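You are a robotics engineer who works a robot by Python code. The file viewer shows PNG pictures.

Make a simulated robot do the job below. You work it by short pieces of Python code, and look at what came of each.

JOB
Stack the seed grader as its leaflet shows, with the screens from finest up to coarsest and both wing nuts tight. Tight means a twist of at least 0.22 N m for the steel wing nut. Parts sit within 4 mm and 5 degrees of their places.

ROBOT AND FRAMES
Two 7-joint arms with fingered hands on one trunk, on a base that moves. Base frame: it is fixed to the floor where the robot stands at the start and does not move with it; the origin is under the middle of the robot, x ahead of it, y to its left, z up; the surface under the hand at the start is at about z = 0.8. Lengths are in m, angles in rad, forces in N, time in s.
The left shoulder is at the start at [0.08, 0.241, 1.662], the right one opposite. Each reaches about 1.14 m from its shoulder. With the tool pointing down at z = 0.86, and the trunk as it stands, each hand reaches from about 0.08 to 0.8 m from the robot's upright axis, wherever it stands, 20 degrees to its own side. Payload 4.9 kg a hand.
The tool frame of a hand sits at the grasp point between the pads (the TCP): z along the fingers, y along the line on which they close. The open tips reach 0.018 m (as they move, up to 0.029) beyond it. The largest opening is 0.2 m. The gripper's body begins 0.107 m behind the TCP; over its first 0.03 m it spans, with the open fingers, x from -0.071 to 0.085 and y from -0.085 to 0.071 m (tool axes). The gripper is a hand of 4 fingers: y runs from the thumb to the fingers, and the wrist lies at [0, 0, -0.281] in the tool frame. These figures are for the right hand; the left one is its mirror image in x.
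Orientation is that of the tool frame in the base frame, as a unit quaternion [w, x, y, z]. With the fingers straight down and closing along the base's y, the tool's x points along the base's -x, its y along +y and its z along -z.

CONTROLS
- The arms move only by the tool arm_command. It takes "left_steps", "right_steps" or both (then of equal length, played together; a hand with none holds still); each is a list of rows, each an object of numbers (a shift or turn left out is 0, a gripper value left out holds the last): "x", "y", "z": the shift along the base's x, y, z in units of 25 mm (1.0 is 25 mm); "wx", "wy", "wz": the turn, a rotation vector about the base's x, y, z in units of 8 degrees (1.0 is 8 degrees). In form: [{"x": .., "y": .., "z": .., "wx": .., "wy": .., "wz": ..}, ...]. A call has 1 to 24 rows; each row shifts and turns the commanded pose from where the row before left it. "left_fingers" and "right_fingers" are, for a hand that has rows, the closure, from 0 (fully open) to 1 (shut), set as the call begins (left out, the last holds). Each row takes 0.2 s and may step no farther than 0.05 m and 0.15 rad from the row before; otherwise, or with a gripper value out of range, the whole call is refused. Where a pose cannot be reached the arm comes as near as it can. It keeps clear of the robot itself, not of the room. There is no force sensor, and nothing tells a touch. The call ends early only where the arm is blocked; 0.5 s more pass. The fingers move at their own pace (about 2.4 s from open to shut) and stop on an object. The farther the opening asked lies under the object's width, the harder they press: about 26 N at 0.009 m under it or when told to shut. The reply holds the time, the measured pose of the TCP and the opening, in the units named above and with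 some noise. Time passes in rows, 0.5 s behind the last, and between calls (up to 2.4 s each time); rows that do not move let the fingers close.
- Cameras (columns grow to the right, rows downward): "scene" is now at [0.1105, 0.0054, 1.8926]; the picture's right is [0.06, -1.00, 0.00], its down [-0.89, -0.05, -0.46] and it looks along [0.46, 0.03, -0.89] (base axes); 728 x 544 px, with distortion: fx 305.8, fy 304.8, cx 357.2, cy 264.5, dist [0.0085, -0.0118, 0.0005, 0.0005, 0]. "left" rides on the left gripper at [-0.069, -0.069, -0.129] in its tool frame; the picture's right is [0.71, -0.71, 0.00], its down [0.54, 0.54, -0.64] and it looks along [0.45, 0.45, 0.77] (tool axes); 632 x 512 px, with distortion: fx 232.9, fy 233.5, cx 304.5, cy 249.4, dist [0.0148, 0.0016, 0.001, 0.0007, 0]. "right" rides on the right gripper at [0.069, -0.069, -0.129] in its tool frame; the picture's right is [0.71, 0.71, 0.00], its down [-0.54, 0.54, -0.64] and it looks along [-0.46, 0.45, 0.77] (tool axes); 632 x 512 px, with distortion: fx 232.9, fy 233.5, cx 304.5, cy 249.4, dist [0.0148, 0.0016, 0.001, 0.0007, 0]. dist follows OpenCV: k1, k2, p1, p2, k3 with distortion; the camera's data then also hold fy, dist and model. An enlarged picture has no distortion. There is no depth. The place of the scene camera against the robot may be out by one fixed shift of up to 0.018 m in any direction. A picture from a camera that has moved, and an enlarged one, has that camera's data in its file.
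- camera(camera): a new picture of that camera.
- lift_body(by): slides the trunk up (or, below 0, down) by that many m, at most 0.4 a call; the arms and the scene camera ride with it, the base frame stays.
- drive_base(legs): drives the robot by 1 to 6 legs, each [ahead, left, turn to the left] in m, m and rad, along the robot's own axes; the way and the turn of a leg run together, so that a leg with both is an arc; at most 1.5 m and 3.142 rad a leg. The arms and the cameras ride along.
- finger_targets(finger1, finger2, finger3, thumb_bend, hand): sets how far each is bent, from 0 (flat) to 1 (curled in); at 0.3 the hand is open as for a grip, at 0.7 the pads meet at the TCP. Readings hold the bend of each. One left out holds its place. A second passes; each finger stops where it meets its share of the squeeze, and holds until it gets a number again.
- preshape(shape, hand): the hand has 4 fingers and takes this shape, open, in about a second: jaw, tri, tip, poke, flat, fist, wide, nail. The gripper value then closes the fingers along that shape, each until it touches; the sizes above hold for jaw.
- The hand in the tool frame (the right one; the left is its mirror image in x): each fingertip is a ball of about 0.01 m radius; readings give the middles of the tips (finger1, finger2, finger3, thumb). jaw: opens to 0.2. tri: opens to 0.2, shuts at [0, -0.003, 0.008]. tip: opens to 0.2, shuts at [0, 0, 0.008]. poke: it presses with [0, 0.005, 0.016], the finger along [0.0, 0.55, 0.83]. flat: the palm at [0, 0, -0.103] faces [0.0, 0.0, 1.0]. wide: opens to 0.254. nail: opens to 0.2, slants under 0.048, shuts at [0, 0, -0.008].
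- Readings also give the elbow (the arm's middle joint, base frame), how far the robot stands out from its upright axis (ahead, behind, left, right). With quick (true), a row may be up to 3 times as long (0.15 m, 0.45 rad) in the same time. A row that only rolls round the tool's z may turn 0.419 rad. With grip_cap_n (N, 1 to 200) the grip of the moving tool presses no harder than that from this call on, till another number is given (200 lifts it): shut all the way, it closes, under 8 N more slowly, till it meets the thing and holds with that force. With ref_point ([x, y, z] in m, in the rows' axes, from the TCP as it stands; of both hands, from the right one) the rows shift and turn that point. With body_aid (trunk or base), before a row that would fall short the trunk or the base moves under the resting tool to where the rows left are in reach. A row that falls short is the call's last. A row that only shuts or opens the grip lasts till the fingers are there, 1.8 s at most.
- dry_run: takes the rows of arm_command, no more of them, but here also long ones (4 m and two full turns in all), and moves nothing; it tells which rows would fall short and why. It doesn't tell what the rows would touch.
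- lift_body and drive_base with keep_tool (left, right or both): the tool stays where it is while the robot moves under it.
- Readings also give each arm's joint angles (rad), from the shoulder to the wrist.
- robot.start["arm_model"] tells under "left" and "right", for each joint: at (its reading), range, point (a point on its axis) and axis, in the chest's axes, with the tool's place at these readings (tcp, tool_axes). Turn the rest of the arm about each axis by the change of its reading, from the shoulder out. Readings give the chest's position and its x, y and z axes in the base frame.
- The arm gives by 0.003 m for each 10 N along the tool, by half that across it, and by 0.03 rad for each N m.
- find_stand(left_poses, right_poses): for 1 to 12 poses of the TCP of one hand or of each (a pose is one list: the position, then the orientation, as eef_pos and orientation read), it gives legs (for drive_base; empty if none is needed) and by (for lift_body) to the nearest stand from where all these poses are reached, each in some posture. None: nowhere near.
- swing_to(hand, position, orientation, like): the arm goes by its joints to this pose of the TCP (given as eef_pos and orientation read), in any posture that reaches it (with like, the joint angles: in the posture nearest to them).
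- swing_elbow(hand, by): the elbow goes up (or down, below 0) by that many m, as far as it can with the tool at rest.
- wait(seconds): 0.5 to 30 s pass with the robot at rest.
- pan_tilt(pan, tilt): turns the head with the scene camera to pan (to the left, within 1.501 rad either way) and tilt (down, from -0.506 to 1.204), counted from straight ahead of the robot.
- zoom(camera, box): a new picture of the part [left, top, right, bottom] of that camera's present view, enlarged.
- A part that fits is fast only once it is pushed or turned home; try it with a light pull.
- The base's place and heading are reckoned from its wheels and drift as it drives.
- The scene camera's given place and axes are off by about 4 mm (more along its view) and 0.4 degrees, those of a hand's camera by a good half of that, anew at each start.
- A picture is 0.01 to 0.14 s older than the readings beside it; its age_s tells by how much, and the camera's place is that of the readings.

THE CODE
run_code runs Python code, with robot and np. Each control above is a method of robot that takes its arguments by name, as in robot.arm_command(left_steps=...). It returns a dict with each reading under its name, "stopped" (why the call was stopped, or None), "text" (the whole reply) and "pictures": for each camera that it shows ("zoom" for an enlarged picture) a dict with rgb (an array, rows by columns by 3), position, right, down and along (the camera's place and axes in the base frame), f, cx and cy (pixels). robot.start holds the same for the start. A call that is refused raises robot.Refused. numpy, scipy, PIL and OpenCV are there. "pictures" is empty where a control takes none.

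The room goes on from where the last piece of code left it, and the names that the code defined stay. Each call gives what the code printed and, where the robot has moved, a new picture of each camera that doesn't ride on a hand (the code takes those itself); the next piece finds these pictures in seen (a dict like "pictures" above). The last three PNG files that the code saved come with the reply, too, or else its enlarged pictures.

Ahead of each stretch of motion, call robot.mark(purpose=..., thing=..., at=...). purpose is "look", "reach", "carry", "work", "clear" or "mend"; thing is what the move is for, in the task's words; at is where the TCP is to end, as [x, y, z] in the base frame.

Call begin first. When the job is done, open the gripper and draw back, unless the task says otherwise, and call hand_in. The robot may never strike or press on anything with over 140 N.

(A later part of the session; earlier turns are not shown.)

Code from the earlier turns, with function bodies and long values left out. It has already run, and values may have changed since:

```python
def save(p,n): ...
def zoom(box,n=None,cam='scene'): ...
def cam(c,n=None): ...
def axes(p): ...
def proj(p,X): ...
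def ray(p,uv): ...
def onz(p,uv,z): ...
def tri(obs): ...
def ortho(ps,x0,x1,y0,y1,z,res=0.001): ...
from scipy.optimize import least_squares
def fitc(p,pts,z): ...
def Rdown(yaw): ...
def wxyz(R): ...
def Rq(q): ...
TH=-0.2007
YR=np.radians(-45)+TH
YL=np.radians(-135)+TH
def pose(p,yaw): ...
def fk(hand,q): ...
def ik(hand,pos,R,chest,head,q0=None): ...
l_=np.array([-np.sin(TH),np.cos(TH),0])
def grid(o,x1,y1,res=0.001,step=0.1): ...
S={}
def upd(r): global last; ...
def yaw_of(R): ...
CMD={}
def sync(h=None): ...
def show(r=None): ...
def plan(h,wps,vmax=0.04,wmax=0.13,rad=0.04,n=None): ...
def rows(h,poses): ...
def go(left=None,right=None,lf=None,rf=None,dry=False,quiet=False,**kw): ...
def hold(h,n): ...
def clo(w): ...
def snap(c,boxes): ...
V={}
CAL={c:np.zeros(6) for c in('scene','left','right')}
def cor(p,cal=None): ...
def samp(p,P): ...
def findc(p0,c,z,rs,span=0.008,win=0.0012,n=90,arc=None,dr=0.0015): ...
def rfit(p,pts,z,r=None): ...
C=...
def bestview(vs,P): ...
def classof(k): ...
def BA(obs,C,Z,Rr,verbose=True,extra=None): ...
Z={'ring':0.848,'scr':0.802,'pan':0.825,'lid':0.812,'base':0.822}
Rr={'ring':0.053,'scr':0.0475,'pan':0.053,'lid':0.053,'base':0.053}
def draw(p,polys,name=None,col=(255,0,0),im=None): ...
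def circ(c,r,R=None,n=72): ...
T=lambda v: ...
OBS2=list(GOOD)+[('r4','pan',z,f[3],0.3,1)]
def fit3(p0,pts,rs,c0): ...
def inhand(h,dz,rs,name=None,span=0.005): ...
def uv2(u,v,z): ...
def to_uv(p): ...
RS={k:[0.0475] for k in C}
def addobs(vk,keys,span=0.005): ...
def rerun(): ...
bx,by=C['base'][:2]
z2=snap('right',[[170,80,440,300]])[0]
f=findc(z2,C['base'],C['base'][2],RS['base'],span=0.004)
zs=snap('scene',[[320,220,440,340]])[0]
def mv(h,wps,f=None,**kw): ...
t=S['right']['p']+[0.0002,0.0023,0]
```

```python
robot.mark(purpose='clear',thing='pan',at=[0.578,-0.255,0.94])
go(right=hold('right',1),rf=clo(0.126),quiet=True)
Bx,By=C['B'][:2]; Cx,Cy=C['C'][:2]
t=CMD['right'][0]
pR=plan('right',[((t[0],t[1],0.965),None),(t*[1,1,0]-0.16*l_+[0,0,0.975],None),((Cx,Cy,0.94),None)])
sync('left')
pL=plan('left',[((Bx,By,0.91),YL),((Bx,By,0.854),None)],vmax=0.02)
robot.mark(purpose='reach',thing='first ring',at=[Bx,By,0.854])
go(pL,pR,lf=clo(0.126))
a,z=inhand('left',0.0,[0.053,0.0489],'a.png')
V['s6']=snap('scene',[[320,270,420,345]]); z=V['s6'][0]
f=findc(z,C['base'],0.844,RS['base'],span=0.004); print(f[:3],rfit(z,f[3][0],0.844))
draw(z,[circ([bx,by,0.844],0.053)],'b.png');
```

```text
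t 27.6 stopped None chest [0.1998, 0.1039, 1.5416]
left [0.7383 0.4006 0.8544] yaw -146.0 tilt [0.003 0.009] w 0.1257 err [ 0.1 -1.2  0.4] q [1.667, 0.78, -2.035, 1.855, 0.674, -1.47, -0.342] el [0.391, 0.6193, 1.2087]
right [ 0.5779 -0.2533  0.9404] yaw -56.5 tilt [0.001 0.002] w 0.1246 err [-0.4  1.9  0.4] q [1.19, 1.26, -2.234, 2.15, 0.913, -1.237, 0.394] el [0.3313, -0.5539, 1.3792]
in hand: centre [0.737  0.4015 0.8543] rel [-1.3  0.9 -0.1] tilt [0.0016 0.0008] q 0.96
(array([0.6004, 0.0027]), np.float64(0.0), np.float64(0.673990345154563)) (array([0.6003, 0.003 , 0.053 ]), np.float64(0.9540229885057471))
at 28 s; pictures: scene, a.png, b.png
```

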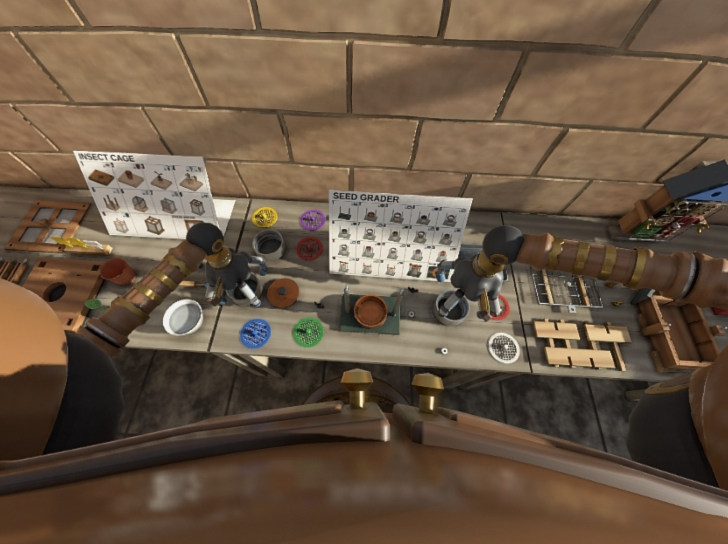

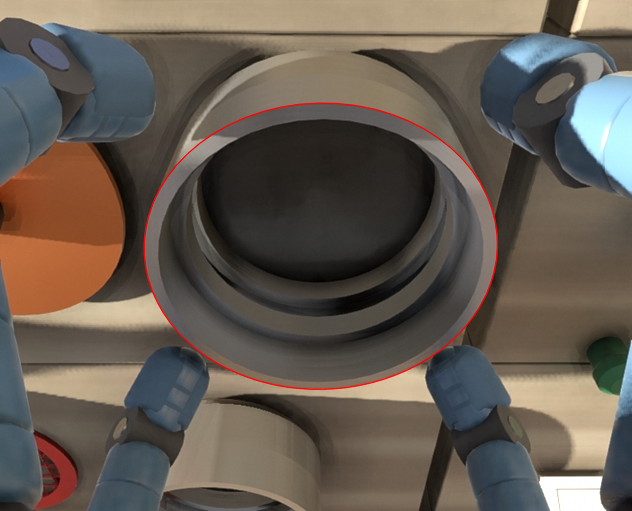

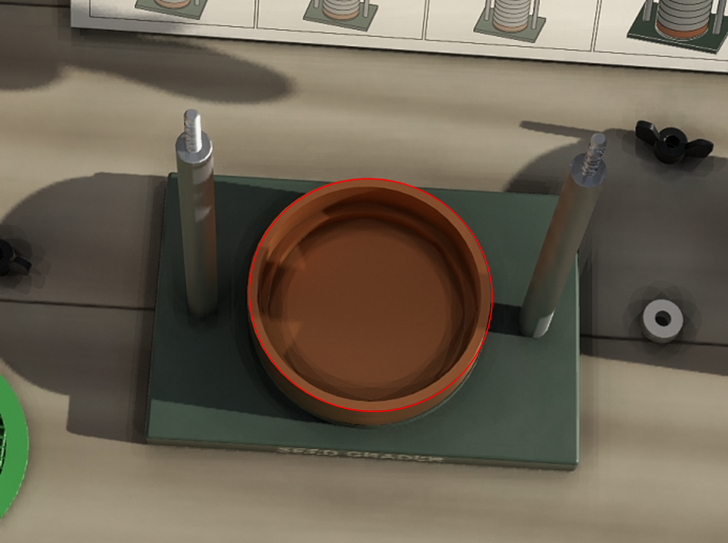

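```python
robot.mark(purpose='carry',thing='first ring',at=[bx,by,0.866])
go(left=hold('left',2),lf=clo(0.09),grip_cap_n=16,quiet=True); print(S['left']['tips'],S['left']['w'])
mv('left',[((Bx,By,0.93),None)],vmax=0.025)
a,z=inhand('left',0.0,[0.053,0.0489]); p=cam('left','a.png')
```

```text
[[-0.0596 -0.0009  0.0077]
 [ 0.0006  0.0598  0.008 ]
 [ 0.0609 -0.0001  0.0085]
 [-0.0004 -0.0599  0.009 ]] 0.1016
t 30.4 stopped None chest [0.2, 0.104, 1.5416]
left [0.7378 0.4013 0.9314] yaw -146.2 tilt [0.003 0.009] w 0.1016 err [-0.4 -0.5  1.4] q [1.667, 0.833, -1.96, 2.012, 0.744, -1.606, -0.295] el [0.3958, 0.6381, 1.2266]
right [ 0.5782 -0.2532  0.9408] yaw -56.5 tilt [0.001 0.002] w 0.1246 err [-0.1  2.   0.8] q [1.19, 1.26, -2.234, 2.15, 0.915, -1.239, 0.394] el [0.3313, -0.5539, 1.3792]
in hand: centre [0.7363 0.3999 0.9292] rel [-1.5 -1.4 -2.2] tilt [0.002 0.004] q 0.93
at 30 s; pictures: scene, a.png
```

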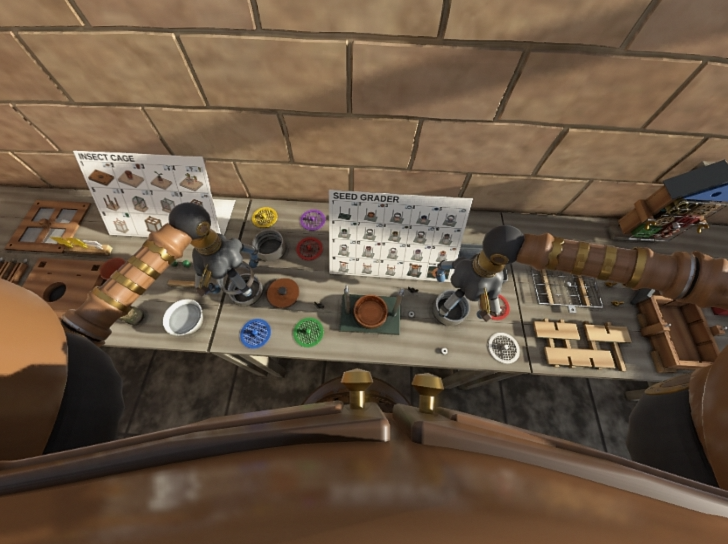

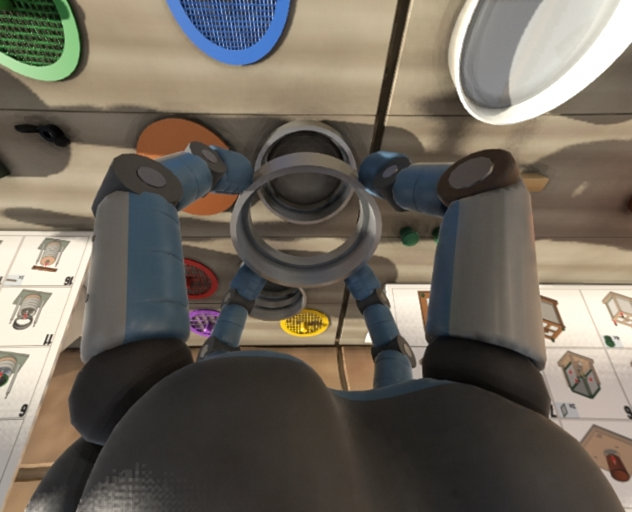

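```python
def chain(h,*segs):
    """segs: (wps,kwargs) planned one after another"""
    keep=list(CMD[h]); out=[]
    for wps,kw in segs:
        P=plan(h,wps,**kw); out+=P; CMD[h]=[P[-1][0],P[-1][1]]
    CMD[h]=keep; return out
bx,by=0.5998,0.0026
ub,vb=to_uv(np.array([bx,by])); print(ub,vb)
P=chain('left',([(uv2(0.63,0.46,1.02),None),(uv2(0.595,0.31,1.08),None),(uv2(ub,vb+0.02,1.085),None),((bx,by,1.078),YL)],{}),([((bx,by,0.905),None)],dict(vmax=0.03)))
go(left=P)
def stackcheck(h,ztop,name='a.png',rs=[0.053,0.0489]):
    z2=snap(h,[[170,70,440,340]])[0]; s=S[h]; c=s['p']
    f=findc(z2,c,c[2],rs,span=0.005); a,q=fit3(z2,f[3],rs,np.r_[f[0],c[2]])
    f2=findc(z2,[bx,by],ztop,rs,span=0.004,dr=0.0); p=cor(z2)
    ds=[onz(p,e,ztop)[:,:2] for e in f2[3]]
    g=lambda b:np.concatenate([(np.linalg.norm(d-b,axis=1)-r)*1000 for d,r in zip(ds,rs)])
    b=least_squares(g,f2[0],loss='cauchy',f_scale=0.15,x_scale=0.001).x
    print('held',a,round(q,2),'below',b,np.mean(abs(g(b))<0.3).round(2),'shift needed mm',np.round((b-a[:2])*1000,1))
    draw(z2,[circ(a[:3],rs[0]),circ([b[0],b[1],ztop],rs[0])],name)
    return a,b
a,b=stackcheck('left',0.844)
```

```text
0.5872420522144627 0.12212113703592173
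t 35.2 stopped None chest [0.2018, 0.1008, 1.5429]
left [0.5996 0.0012 0.9058] yaw -146.4 tilt [-0.002  0.006] w 0.1015 err [-0.2 -1.4  0.8] q [0.553, 0.911, -2.019, 1.951, 0.796, -1.485, 0.806] el [0.6581, 0.408, 1.2549]
right [ 0.5774 -0.2543  0.9396] yaw -56.5 tilt [0.001 0.002] w 0.1246 err [-0.9  0.9 -0.4] q [1.19, 1.258, -2.236, 2.15, 0.909, -1.237, 0.396] el [0.3361, -0.5543, 1.3825]
held [0.5999 0.0014 0.9065 0.0062 0.0034] 0.91 below [0.5995 0.0019] 0.38 shift needed mm [-0.4  0.5]
at 35 s; pictures: scene, a.png
```

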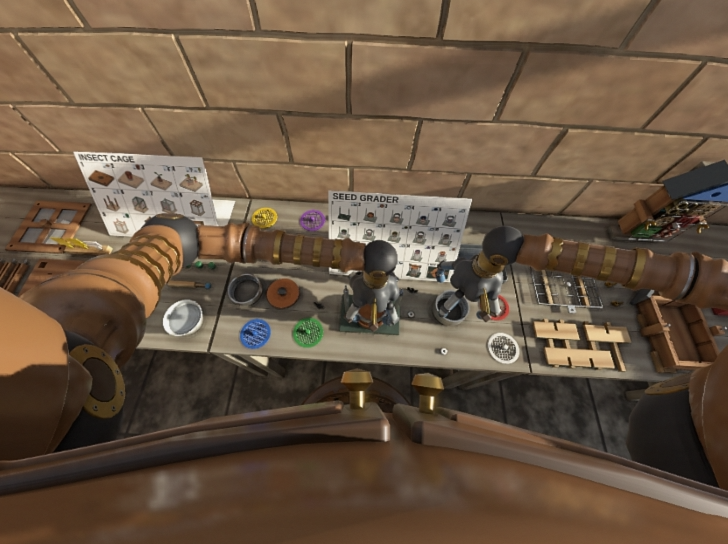

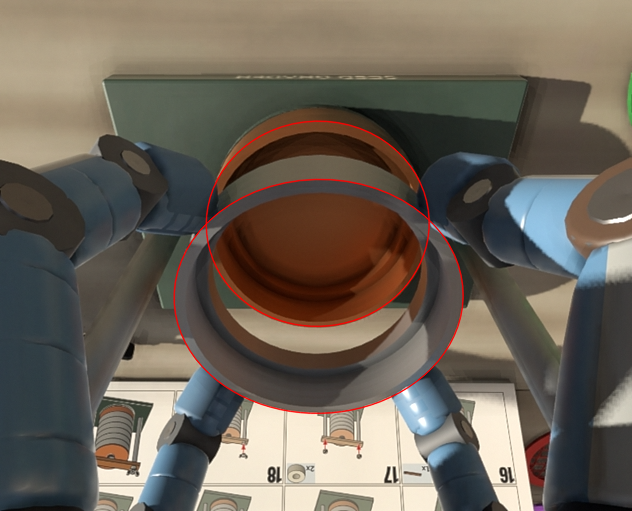

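```python
t=CMD['left'][0]+np.r_[b-a[:2],0]
mv('left',[((t[0],t[1],0.884),None),((t[0],t[1],0.864),None)],vmax=0.011)
a,z=inhand('left',0.0,[0.053,0.0489],'a.png')
```

```text
t 36.5 stopped None chest [0.2013, 0.1008, 1.5431]
left [0.5997 0.0022 0.8671] yaw -146.4 tilt [0.    0.006] w 0.1015 err [ 0.3 -0.9  3.1] q [0.546, 0.883, -2.059, 1.871, 0.759, -1.417, 0.789] el [0.6477, 0.4027, 1.2466]
right [ 0.5772 -0.2543  0.9399] yaw -56.5 tilt [0.001 0.002] w 0.1246 err [-1.1  0.9 -0.1] q [1.19, 1.258, -2.236, 2.15, 0.909, -1.237, 0.396] el [0.3361, -0.5543, 1.3825]
in hand: centre [0.5988 0.0009 0.8675] rel [-0.9 -1.3  0.4] tilt [0.0003 0.0021] q 0.93
at 36 s; pictures: scene, a.png
```

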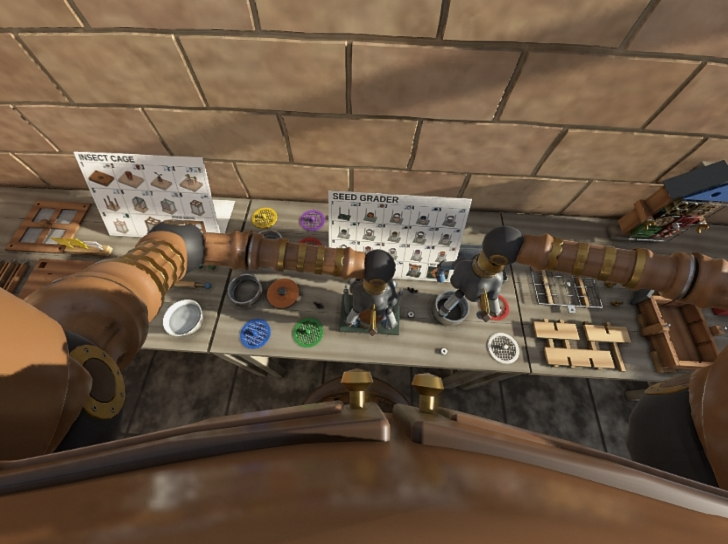

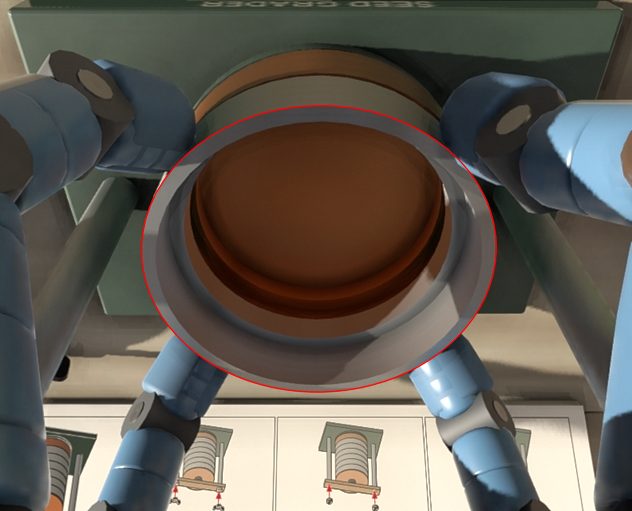

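```python
def leave(h,ztop,dest,yaw=None,side=None,mid=[],zex=None):
    sg=side or (1 if h=='left' else -1); t=CMD[h][0]; ze=zex or max(0.965,ztop+0.05)
    return hold(h,1)+chain(h,([((t[0],t[1],ze-0.012),None),(t*[1,1,0]+sg*0.03*l_+[0,0,ze],None),(t*[1,1,0]+sg*0.165*l_+[0,0,ze+0.005],None)]+mid+[(dest,yaw)],{}))
c=C['blue']
robot.mark(purpose='reach',thing='blue screen (finest)',at=[c[0],c[1],0.825])
go(left=leave('left',0.866,(c[0],c[1],0.905),YL),lf=clo(0.126))
V['l7']=snap('left',[[215,95,395,240]]); z=V['l7'][0]; addobs('l7',['blue'])
draw(z,[circ(C['blue'],0.0475),circ([c[0],c[1],0.825],0.006),circ([c[0],c[1],0.805],0.006)],'a.png')
def stacktop(zt,name='b.png',rs=[0.053,0.0489]):
    z=snap('scene',[[320,270,420,345]])[0]
    f=findc(z,[bx,by],zt,rs,span=0.005); a,q=rfit(z,f[3][0],zt); print('stack top',a,'off mm',np.round((a[:2]-[bx,by])*1000,1),round(q,2))
    if name: draw(z,[circ([bx,by,zt],rs[0])],name)
    return z
stacktop(0.866);
```

```text
t 41.3 stopped None chest [0.2005, 0.1051, 1.5428]
left [0.5891 0.37   0.9047] yaw -146.4 tilt [-0.003  0.003] w 0.1247 err [ 0.2 -1.5 -0.3] q [1.384, 1.34, -2.512, 2.255, 0.703, -1.091, 0.435] el [0.5081, 0.7126, 1.4083]
right [ 0.5789 -0.2532  0.9413] yaw -56.5 tilt [0.001 0.002] w 0.1246 err [0.6 2.  1.3] q [1.19, 1.26, -2.236, 2.149, 0.913, -1.237, 0.394] el [0.3361, -0.5543, 1.3825]
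l7 blue [0.5891 0.3714 0.0476] [ 0.2 -0.2] score 0.35 89 0.93
stack top [0.601  0.0023 0.053 ] off mm [ 1.2 -0.3] 0.98
at 41 s; pictures: scene, a.png, b.png
```

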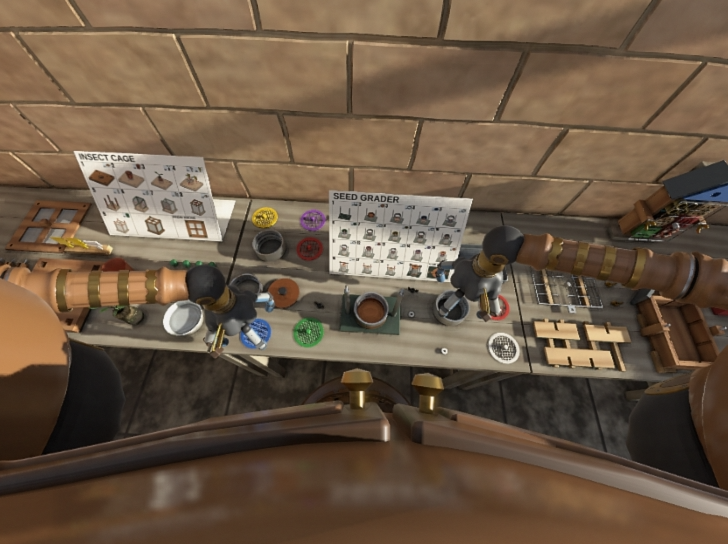

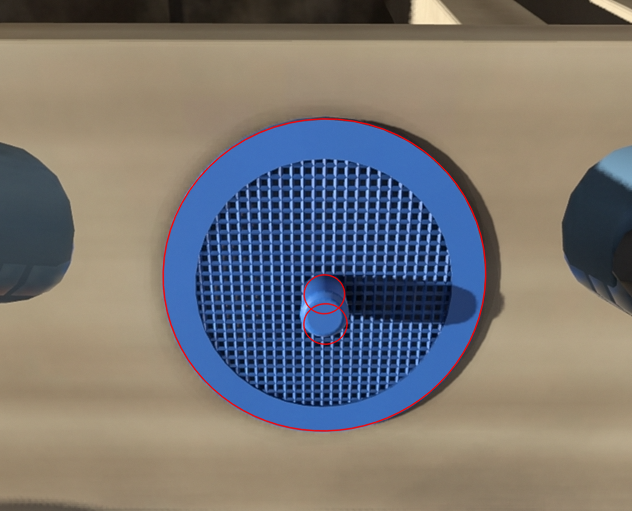

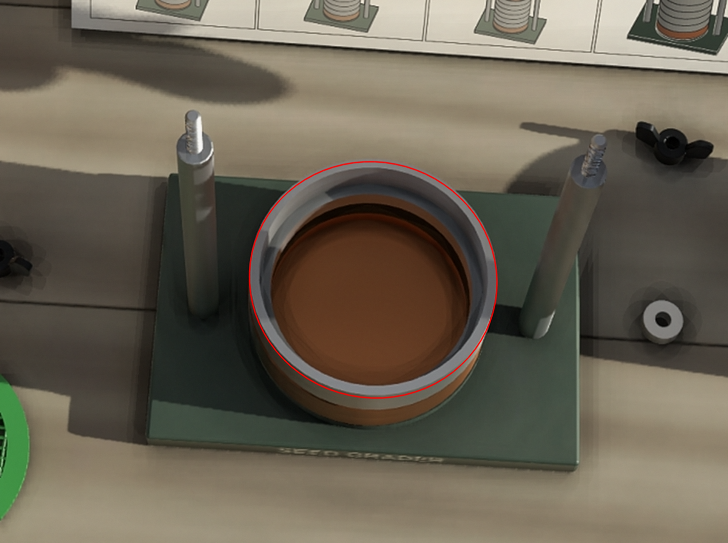

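```python
def oncyl(p,uv,c,r):
    d=ray(p,uv)[0]; o=p['position']; oc=o[:2]-np.array(c[:2]); A=d[:2]@d[:2]; B=2*oc@d[:2]; Cc=oc@oc-r*r
    t=(-B+np.sqrt(B*B-4*A*Cc))/(2*A); return o+t*d
p=cor(V['l3'][0])
for y in (485,470,452,435,420): print(y,oncyl(p,(313,y),C['B'],0.0489),oncyl(p,(313,y),C['B'],0.044))
mv('left',[((c[0]+0.0002,c[1]+0.0008,0.85),None),((c[0]+0.0002,c[1]+0.0008,0.8255),None)],f=clo(0.032),vmax=0.016)
print(S['left']['tips'])
z=snap('left',[[170,120,440,340]])[0]; save(z,'a.png')
f=findc(z,c,0.805,[0.0475],span=0.004); print(f[0])
```

```text
485 [0.786  0.3914 0.8348] [0.7812 0.3924 0.8436]
470 [0.786  0.3913 0.8255] [0.7812 0.3923 0.8346]
452 [0.786  0.3913 0.8138] [0.7812 0.3923 0.8232]
435 [0.786  0.3913 0.8021] [0.7812 0.3923 0.8119]
420 [0.786  0.3912 0.7912] [0.7812 0.3922 0.8014]
t 43.0 stopped None chest [0.1994, 0.1042, 1.5425]
left [0.5885 0.3718 0.8256] yaw -146.4 tilt [-0.003  0.003] w 0.0357 err [-0.6 -0.5  0.1] q [1.422, 1.189, -2.562, 2.068, 0.628, -1.045, 0.346] el [0.4805, 0.6943, 1.3443]
right [ 0.579  -0.2534  0.9413] yaw -56.5 tilt [0.001 0.002] w 0.1246 err [0.7 1.8 1.3] q [1.189, 1.258, -2.236, 2.147, 0.911, -1.236, 0.393] el [0.3361, -0.5543, 1.3825]
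[[-0.0274  0.0002  0.0084]
 [ 0.0001  0.0288  0.0074]
 [ 0.0281  0.      0.0069]
 [-0.0001 -0.0277  0.0072]]
[0.5889 0.372 ]
at 43 s; pictures: scene, a.png
```

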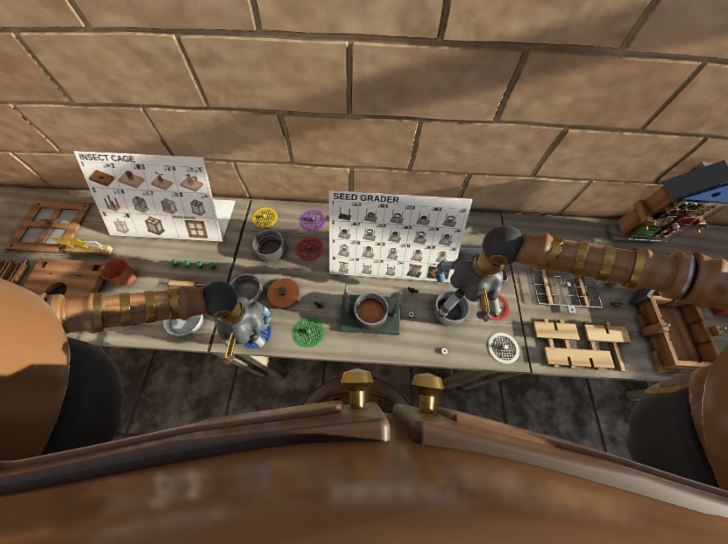

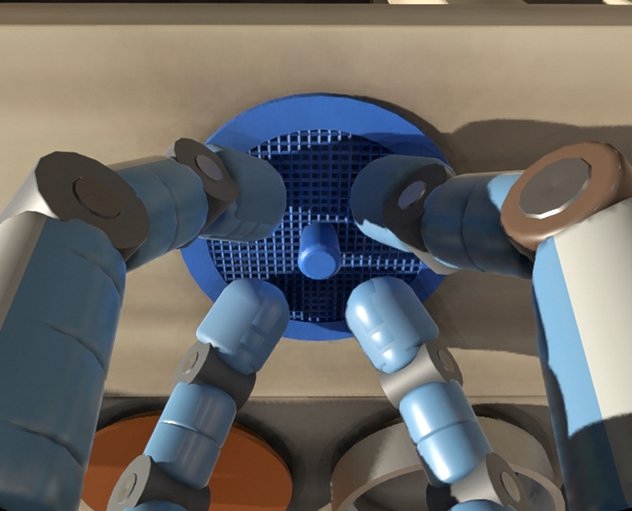

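```python
robot.mark(purpose='carry',thing='blue screen',at=[bx,by,0.872])
go(left=hold('left',2),lf=1.0,grip_cap_n=14,quiet=True); print(S['left']['tips'],S['left']['w'])
t=CMD['left'][0]
mv('left',[((t[0],t[1],0.875),None)],vmax=0.02)
def scr_inhand(h,name='a.png',dz=-0.0205,rs=[0.0475,0.038]):
    z=snap(h,[[190,100,420,300]])[0]; s=S[h]; c=s['p']+[0,0,dz]
    f=findc(z,c,c[2],rs,span=0.004,dr=0.001); a,q=fit3(z,f[3],rs,np.r_[f[0],c[2]])
    if name: draw(z,[circ(a[:3],r) for r in rs],name)
    print('screen: centre',a[:3],'rel',np.round((a[:3]-s['p'])*1000,1),'tilt',a[3:],'q',round(q,2)); return a
zz7=V['l7'][0]; print('inner r',fitc(cor(zz7),[(324,158),(197,282),(451,282),(324,405)],0.805))
a=scr_inhand('left',rs=[0.0475,0.0378])
```

```text
[[-0.013   0.0005  0.0083]
 [ 0.0004  0.0125  0.0071]
 [ 0.0139  0.0002  0.008 ]
 [ 0.0002 -0.014   0.0075]] 0.0105
t 46.1 stopped None chest [0.1995, 0.1042, 1.5425]
left [0.5893 0.3729 0.8772] yaw -146.4 tilt [-0.003  0.003] w 0.0104 err [0.2 0.6 2.2] q [1.435, 1.265, -2.52, 2.19, 0.672, -1.101, 0.363] el [0.4843, 0.7082, 1.3753]
right [ 0.5791 -0.2534  0.9412] yaw -56.5 tilt [0.001 0.002] w 0.1246 err [0.8 1.8 1.2] q [1.189, 1.258, -2.236, 2.147, 0.911, -1.236, 0.393] el [0.3361, -0.5543, 1.3825]
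inner r (array([0.5889, 0.3716]), np.float64(0.03765094520966594), np.float64(0.00015570088528240027))
screen: centre [0.5884 0.372  0.8574] rel [ -0.9  -0.9 -19.8] tilt [-0.0167  0.0186] q 0.49
at 46 s; pictures: scene, a.png
```

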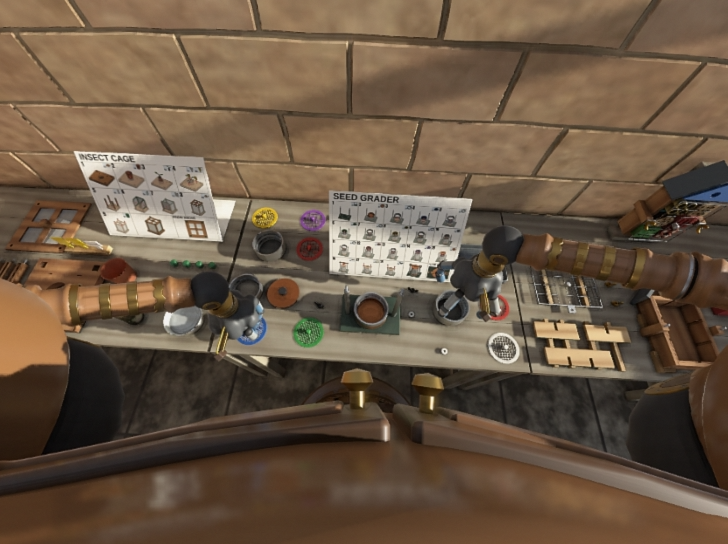

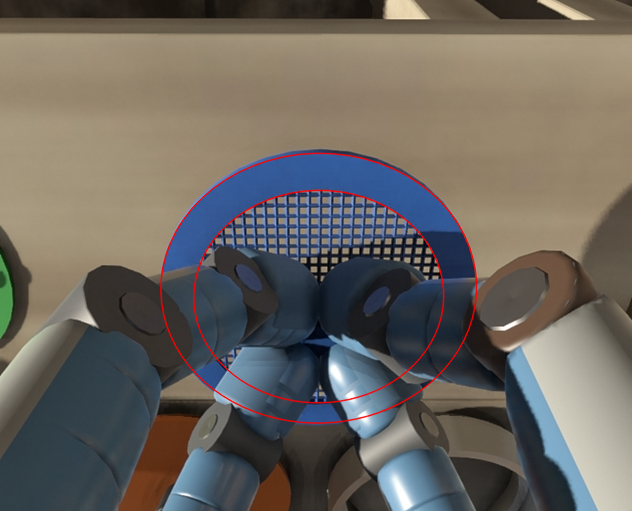

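```python
def carry(h,wps,zend,yaw,ztop=1.078,off=(0,0)):
    sg=1 if h=='left' else -1; x,y=bx+off[0],by+off[1]
    return chain(h,(wps+[(uv2(ub,vb+sg*0.17,ztop),None),(uv2(ub,vb+sg*0.02,ztop+0.005),None),((x,y,ztop-0.004),yaw)],{}),([((x,y,zend),None)],dict(vmax=0.032)))
bx,by=0.6,0.0025
P=carry('left',[(uv2(0.53,0.44,0.99),None)],0.91,YL,ztop=1.072)
go(left=P)
def scrcheck(h,ztop,name='a.png'):
    z2=snap(h,[[190,90,420,300]])[0]; s=S[h]; c=s['p']+[0,0,-0.0205]; rs=[0.0475,0.0377]; p=cor(z2)
    arc=(np.pi+TH-1.2,np.pi+TH+1.2)
    f=findc(z2,c,c[2],rs,span=0.004,dr=0.0); a,q=fit3(z2,f[3],rs,np.r_[f[0],c[2]])
    rs2=[0.053,0.0489]
    f2=findc(z2,[bx,by],ztop,rs2,span=0.003,dr=0.0,arc=arc)
    ds=[onz(p,e,ztop)[:,:2] for e in f2[3]]
    g=lambda b:np.concatenate([(np.linalg.norm(d-b,axis=1)-r)*1000 for d,r in zip(ds,rs2)])
    b=least_squares(g,f2[0],loss='cauchy',f_scale=0.15,x_scale=0.001).x
    # held screen at its known depth under the TCP, from the inner edge of its rim
    d=onz(p,f[3][1],c[2])[:,:2]; a2=least_squares(lambda b:(np.linalg.norm(d-b,axis=1)-rs[1])*1000,f[0],loss='cauchy',f_scale=0.15,x_scale=0.001).x
    print('held',a,round(q,2),a2,'below',b,np.mean(abs(g(b))<0.3).round(2),'shift mm',np.round((b-a[:2])*1000,1),np.round((b-a2)*1000,1),'by TCP',np.round(([bx,by]-s['p'][:2])*1000,1))
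    draw(z2,[circ(np.r_[a2,c[2]],rs[0]),circ([b[0],b[1],ztop],0.053),circ([b[0],b[1],ztop],0.0489)],name)
    return a2,b
a,b=scrcheck('left',0.866)
```

```text
t 50.8 stopped None chest [0.2012, 0.1014, 1.542]
left [0.6006 0.001  0.9097] yaw -146.4 tilt [-0.002  0.008] w 0.0105 err [ 0.6 -1.5 -0.3] q [0.522, 0.96, -2.035, 1.957, 0.831, -1.45, 0.848] el [0.671, 0.3994, 1.2724]
right [ 0.5777 -0.2545  0.9403] yaw -56.5 tilt [0.001 0.002] w 0.1246 err [-0.6  0.7  0.3] q [1.19, 1.26, -2.236, 2.15, 0.909, -1.237, 0.396] el [0.3361, -0.5543, 1.3825]
held [ 0.5988  0.      0.89   -0.003   0.0137] 0.44 [0.5993 0.0001] below [0.6   0.001] 0.73 shift mm [1.1 0.9] [0.7 0.9] by TCP [-0.6  1.5]
at 51 s; pictures: scene, a.png
```

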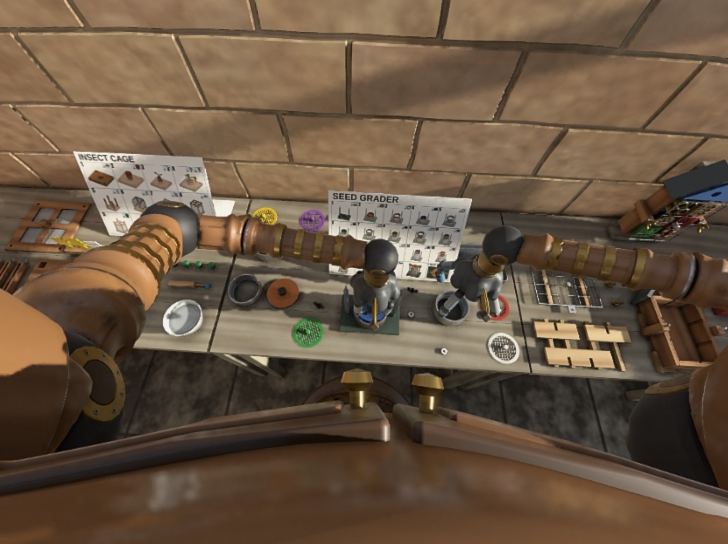

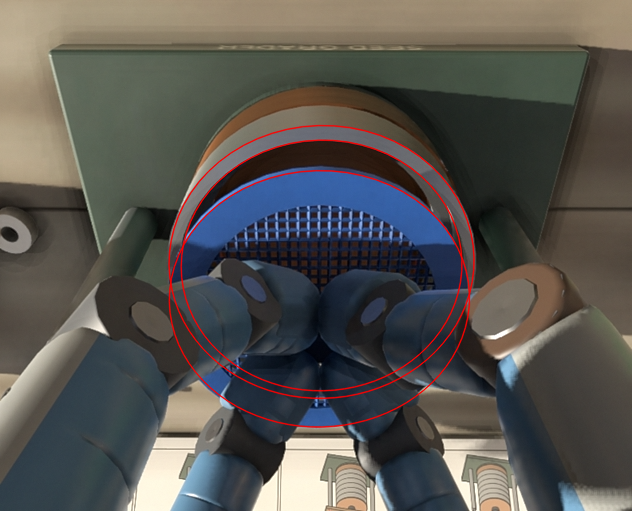

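```python
t=CMD['left'][0]+[0.0005,0.001,0]
mv('left',[((t[0],t[1],0.895),None),((t[0],t[1],0.871),None)],vmax=0.011)
a=scr_inhand('left',rs=[0.0475,0.0377])
```

```text
t 52.0 stopped None chest [0.2011, 0.1015, 1.5424]
left [0.5997 0.002  0.8731] yaw -146.3 tilt [-0.002  0.008] w 0.0105 err [-0.8 -1.5  2.1] q [0.517, 0.932, -2.073, 1.881, 0.799, -1.388, 0.827] el [0.6652, 0.3989, 1.2576]
right [ 0.5776 -0.2544  0.9405] yaw -56.5 tilt [0.001 0.002] w 0.1246 err [-0.7  0.8  0.5] q [1.19, 1.258, -2.236, 2.15, 0.909, -1.237, 0.396] el [0.3361, -0.5543, 1.3825]
screen: centre [ 0.5995 -0.0003  0.8582] rel [ -0.2  -2.3 -14.9] tilt [ 0.0346 -0.0012] q 0.42
at 52 s; pictures: scene, a.png
```

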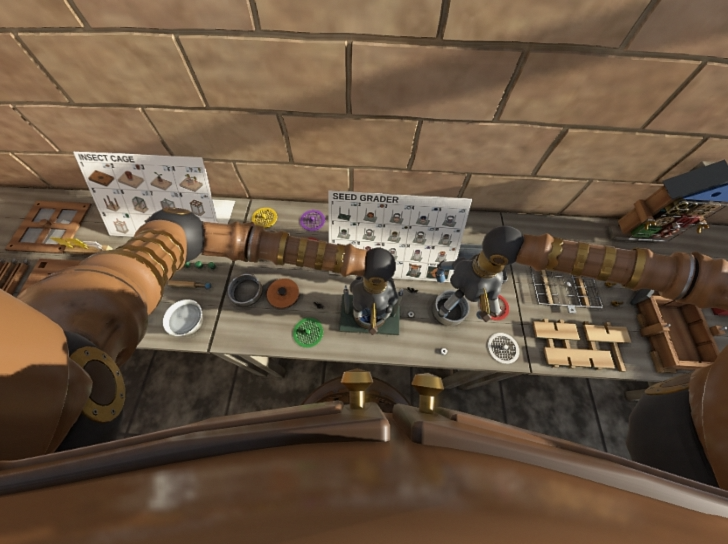

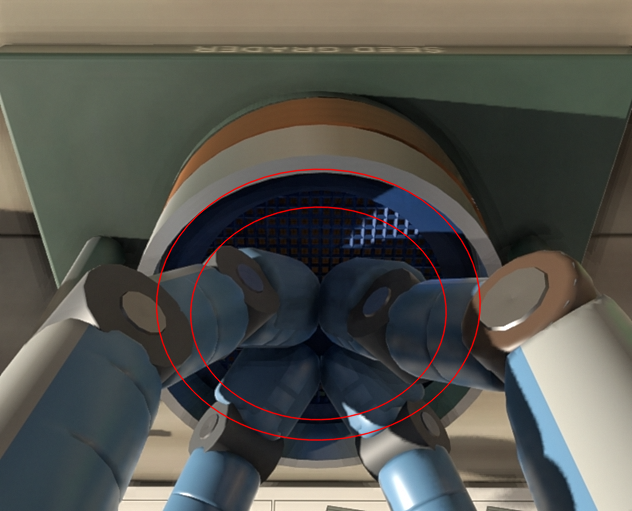

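```python
V['r8']=snap('right',[[215,105,395,250],[20,0,230,130]]); addobs('r8',['C','white'])
def leave_scr(h,dest,yaw=None,mid=[]):
    sg=1 if h=='left' else -1; t=CMD[h][0]
    return hold(h,1)+chain(h,([((t[0],t[1],1.05),None),(t*[1,1,0]+sg*0.03*l_+[0,0,1.068],None),(t*[1,1,0]+sg*0.17*l_+[0,0,1.066],None)]+mid+[(dest,yaw)],{}))
z=V['r8'][0]; f=findc(z,C['C'],0.854,RS['C']); cC=rfit(z,f[3][0],0.854,0.053)[0][:2]; cC=(cC+np.array(C['C'][:2]))/2; print(cC)
g=C['green']
pL=leave_scr('left',(g[0],g[1]+0.0008,0.905),YL,mid=[(uv2(0.53,0.315,1.0),None)])
pR=plan('right',[((cC[0],cC[1]-0.001,0.90),None),((cC[0],cC[1]-0.001,0.8535),None)],vmax=0.016)
robot.mark(purpose='reach',thing='second ring (right hand), green screen (left hand)',at=[cC[0],cC[1],0.854])
go(pL,pR,lf=clo(0.034))
a,z=inhand('right',0.0,[0.053,0.0489],'a.png')
z=stacktop(0.866,None); draw(z,[circ([bx,by,0.866],0.053),circ([bx,by,0.852],0.0377),circ([bx,by,0.869],0.0055)],'b.png');
```

```text
r8 C [ 0.5775 -0.2546  0.0527] [-0.8  0.7] score 0.30 90 0.98
r8 white [ 0.4363 -0.3913  0.0474] [-0.2  0.7] score 0.23 59 1.0
[ 0.5778 -0.2549]
t 55.6 stopped None chest [0.2005, 0.1021, 1.5418]
left [0.5697 0.2062 0.9053] yaw -146.4 tilt [-0.002  0.008] w 0.0338 err [ 0.4 -0.5  0.3] q [1.082, 1.091, -2.395, 2.25, 0.665, -1.358, 0.703] el [0.5881, 0.6018, 1.3064]
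right [ 0.5778 -0.2544  0.8534] yaw -56.5 tilt [0.001 0.002] w 0.1246 err [-0.   1.5 -0.1] q [1.175, 1.148, -2.323, 1.972, 0.817, -1.14, 0.351] el [0.3351, -0.532, 1.3349]
in hand: centre [ 0.5785 -0.255   0.8526] rel [ 0.7 -0.6 -0.8] tilt [ 0.0012 -0.0007] q 0.93
stack top [0.601  0.0023 0.053 ] off mm [ 1.  -0.2] 0.98
at 56 s; pictures: scene, a.png, b.png
```

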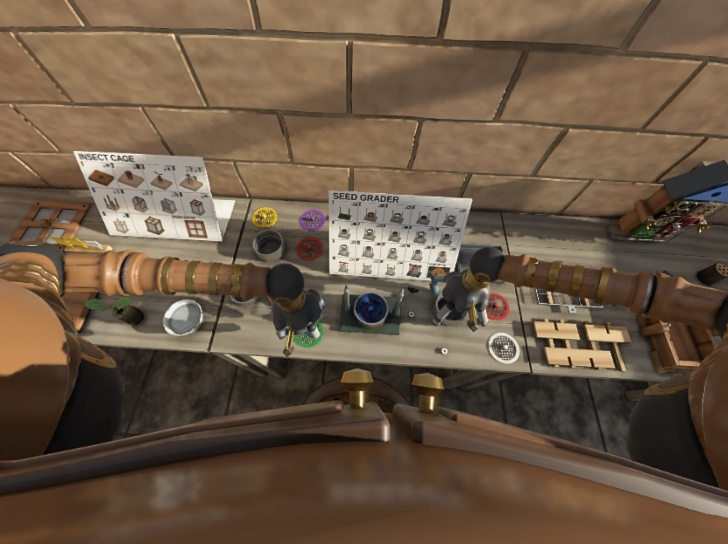

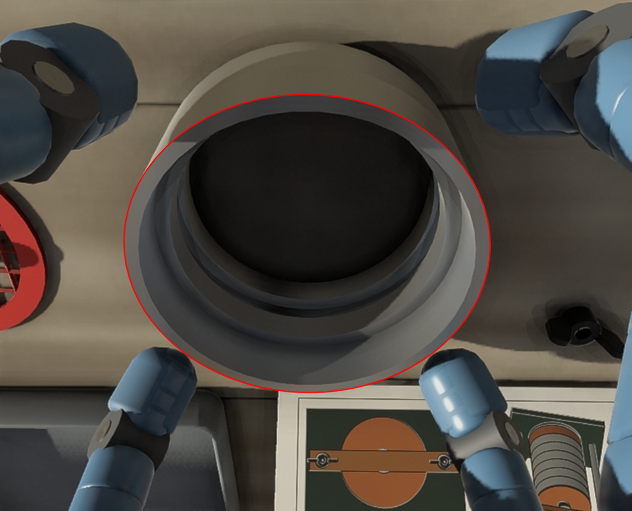

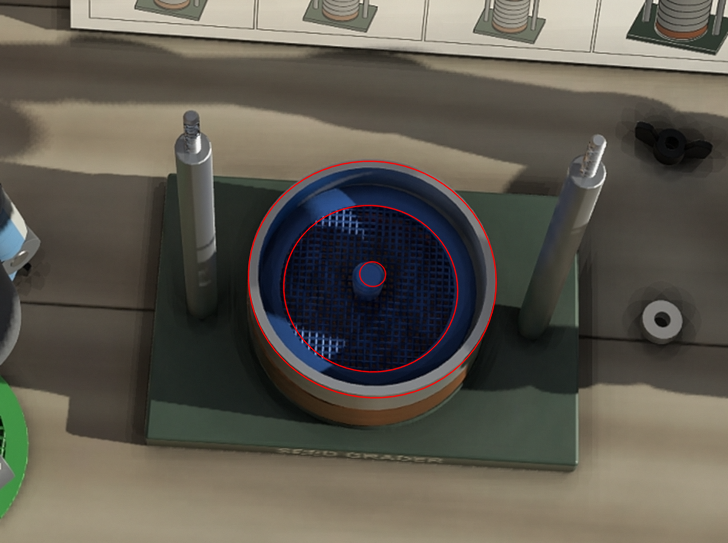

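```python
def see_scr(h,k,vk):
    V[vk]=snap(h,[[215,95,395,240]]); z=V[vk][0]; c=C[k]
    f=findc(z,c,0.805,[0.0475,0.0377],span=0.005,dr=0.0,arc=(np.pi+TH-1.3,np.pi+TH+1.3)); p=cor(z)
    ds=[onz(p,e,0.805)[:,:2] for e in f[3]]
    g=lambda b:np.concatenate([(np.linalg.norm(d-b,axis=1)-r)*1000 for d,r in zip(ds,[0.0476,0.0377])])
    b=least_squares(g,f[0],loss='cauchy',f_scale=0.15,x_scale=0.001).x
    print(k,b,'vs',np.round((b-c[:2])*1000,1),np.mean(abs(g(b))<0.3).round(2)); return b,z
b,z=see_scr('left','green','l9'); save(z,'c.png')
gg=(b+np.array(C['green'][:2]))/2+[0,0.0005]
robot.mark(purpose='carry',thing='second ring',at=[bx,by,0.888])
go(right=hold('right',2),rf=clo(0.09),grip_cap_n=16,quiet=True); print(S['right']['w'])
t=CMD['right'][0]
pR=chain('right',([((t[0],t[1],0.885),None)],dict(vmax=0.02,n=2)))
keep=list(CMD['right']); CMD['right']=list(pR[-1]); pR+=carry('right',[(uv2(0.61,-0.12,1.02),None)],0.927,YR,off=(0,-0.0005)); CMD['right']=keep
pL=plan('left',[((gg[0],gg[1],0.85),None),((gg[0],gg[1],0.825),None)],vmax=0.016)
go(pL,pR)
a,b=stackcheck('right',0.866)
```

```text
green [0.5675 0.2056] vs [-1.8 -0.3] 0.68
0.1009
t 61.9 stopped None chest [0.2019, 0.1047, 1.5428]
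left [0.5696 0.2031 0.8266] yaw -146.4 tilt [-0.002  0.006] w 0.0338 err [ 1.2 -3.2  1.6] q [1.068, 1.005, -2.468, 2.066, 0.59, -1.244, 0.672] el [0.5743, 0.5843, 1.2752]
right [0.6014 0.0027 0.9293] yaw -56.5 tilt [0. 0.] w 0.1009 err [1.4 0.7 2.3] q [0.607, 1.044, -2.091, 2.049, 0.857, -1.419, 0.855] el [0.5123, -0.3962, 1.2962]
held [ 0.6014  0.0021  0.9287  0.0018 -0.0009] 0.87 below [0.6017 0.0019] 0.5 shift needed mm [ 0.3 -0.2]
at 62 s; pictures: scene, c.png, a.png
```

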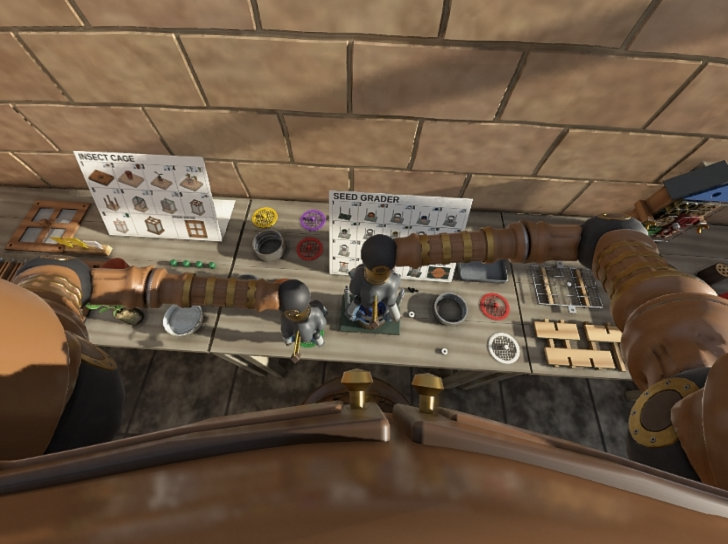

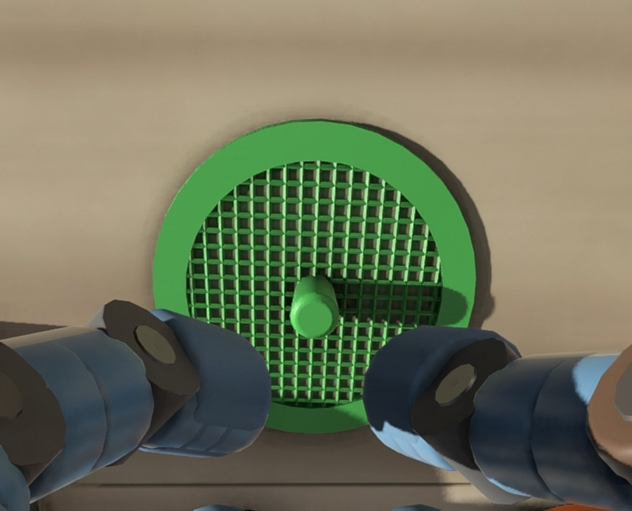

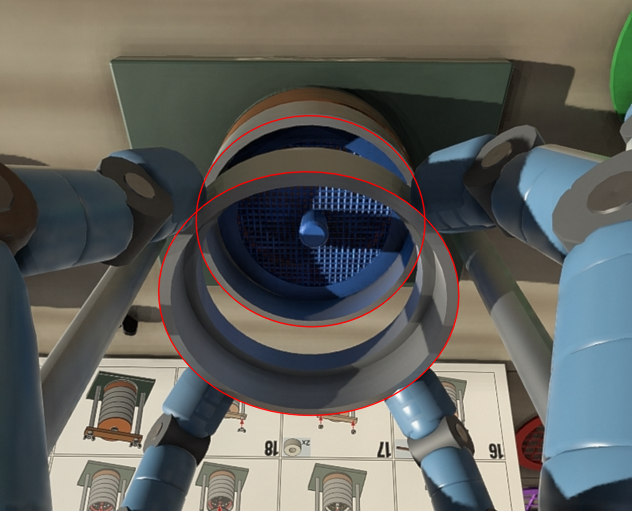

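```python
def seat_ring(h,a,b,znew,name='a.png'):
    t=CMD[h][0]+np.r_[b-a[:2],0]
    mv(h,[((t[0],t[1],znew+0.018),None),((t[0],t[1],znew-0.002),None)],vmax=0.011)
    return inhand(h,0.0,[0.053,0.0489],name)
a,z=seat_ring('right',a,b,0.888)
def knob_off(h,name=None,zs=0.805):
    """screen centre against the TCP, from the hand camera"""
    z=snap(h,[[190,100,420,300]])[0]; s=S[h]; p=cor(z)
    f=findc(z,s['p'],zs,[0.0475,0.0377],span=0.006,dr=0.0,arc=(np.pi+TH-1.0,np.pi+TH+1.0))
    ds=[onz(p,e,zs)[:,:2] for e in f[3]]
    g=lambda b:np.concatenate([(np.linalg.norm(d-b,axis=1)-r)*1000 for d,r in zip(ds,[0.0476,0.0377])])
    b=least_squares(g,f[0],loss='cauchy',f_scale=0.15,x_scale=0.001).x
    tcp=tcp_of(z)
    print('screen',b,'minus TCP mm',np.round((b-tcp[:2])*1000,1),'TCP',tcp,np.mean(abs(g(b))<0.3).round(2))
    if name: draw(z,[circ([b[0],b[1],zs],0.0476),circ([b[0],b[1],zs+0.018],0.0055)],name)
    return b-tcp[:2]
# TCP in the camera's own axes, averaged over readings, so that a picture gives its own TCP
TC={}
for h in('left','right'):
    acc=[]
    for i in range(6):
        r=robot.camera(camera=h); p=r['pictures'][h]
        if h+'_eef_pos' in r: acc.append(axes(p)@(np.array(r[h+'_eef_pos'])-p['position']))
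    print(h,np.array(acc), list(r.keys())[:6])
```

```text
t 63.2 stopped None chest [0.2015, 0.1047, 1.5433]
left [0.5694 0.2028 0.8266] yaw -146.4 tilt [-0.002  0.006] w 0.0338 err [ 1.  -3.5  1.6] q [1.068, 1.005, -2.468, 2.066, 0.59, -1.243, 0.672] el [0.5776, 0.5803, 1.2737]
right [0.6002 0.0032 0.8888] yaw -56.5 tilt [0. 0.] w 0.1007 err [-0.1  1.4  2.8] q [0.599, 1.007, -2.135, 1.97, 0.815, -1.36, 0.836] el [0.5059, -0.3841, 1.286]
in hand: centre [0.6004 0.0031 0.888 ] rel [ 0.2 -0.1 -0.8] tilt [0.0024 0.    ] q 0.91
left [] ['stopped', 'text', 'taken', 'pictures']
right [] ['stopped', 'text', 'taken', 'pictures']
at 63 s; pictures: scene, a.png
```

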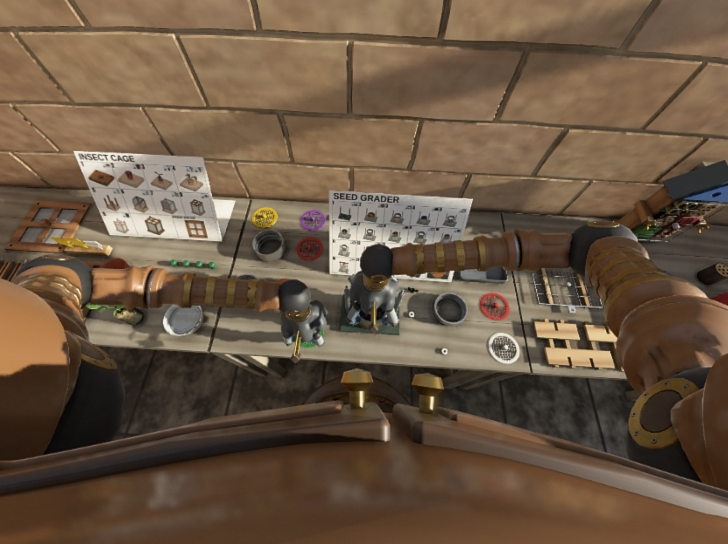

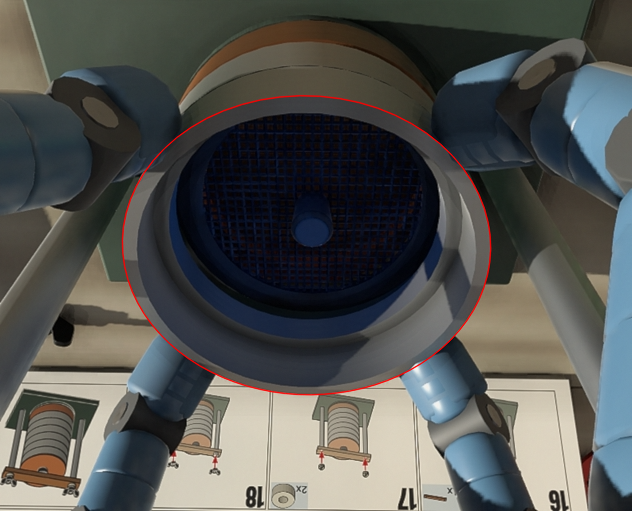

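```python
def tcp_of(z): return z['position']+np.array([0,-0.0082,0.1616])@axes(z)
print('held ring minus camera TCP',np.round((a[:3]-tcp_of(z))*1000,1))
robot.mark(purpose='clear',thing='second ring',at=[cC[0],cC[1],0.91])
go(right=leave('right',0.888,(cC[0],cC[1]-0.001,0.91),YR),rf=clo(0.126))
d=knob_off('left','a.png'); stacktop(0.888);
```

```text
held ring minus camera TCP [ 1.4 -1.1 -0.3]
t 67.0 stopped None chest [0.2013, 0.1026, 1.5431]
left [0.5679 0.2037 0.8268] yaw -146.4 tilt [0.    0.006] w 0.0338 err [-0.5 -2.6  1.8] q [1.066, 1.004, -2.468, 2.065, 0.592, -1.243, 0.67] el [0.5776, 0.5803, 1.2737]
right [ 0.5765 -0.2567  0.9087] yaw -56.5 tilt [0.001 0.002] w 0.1261 err [-1.3 -0.8 -1.3] q [1.117, 1.3, -2.321, 2.089, 0.899, -1.114, 0.452] el [0.3647, -0.5512, 1.395]
screen [0.5686 0.2059] minus TCP mm [-0.1  2. ] TCP [0.5686 0.2039 0.8275] 0.52
stack top [0.6012 0.0025 0.053 ] off mm [1.2 0. ] 0.99
at 67 s; pictures: scene, a.png, b.png
```

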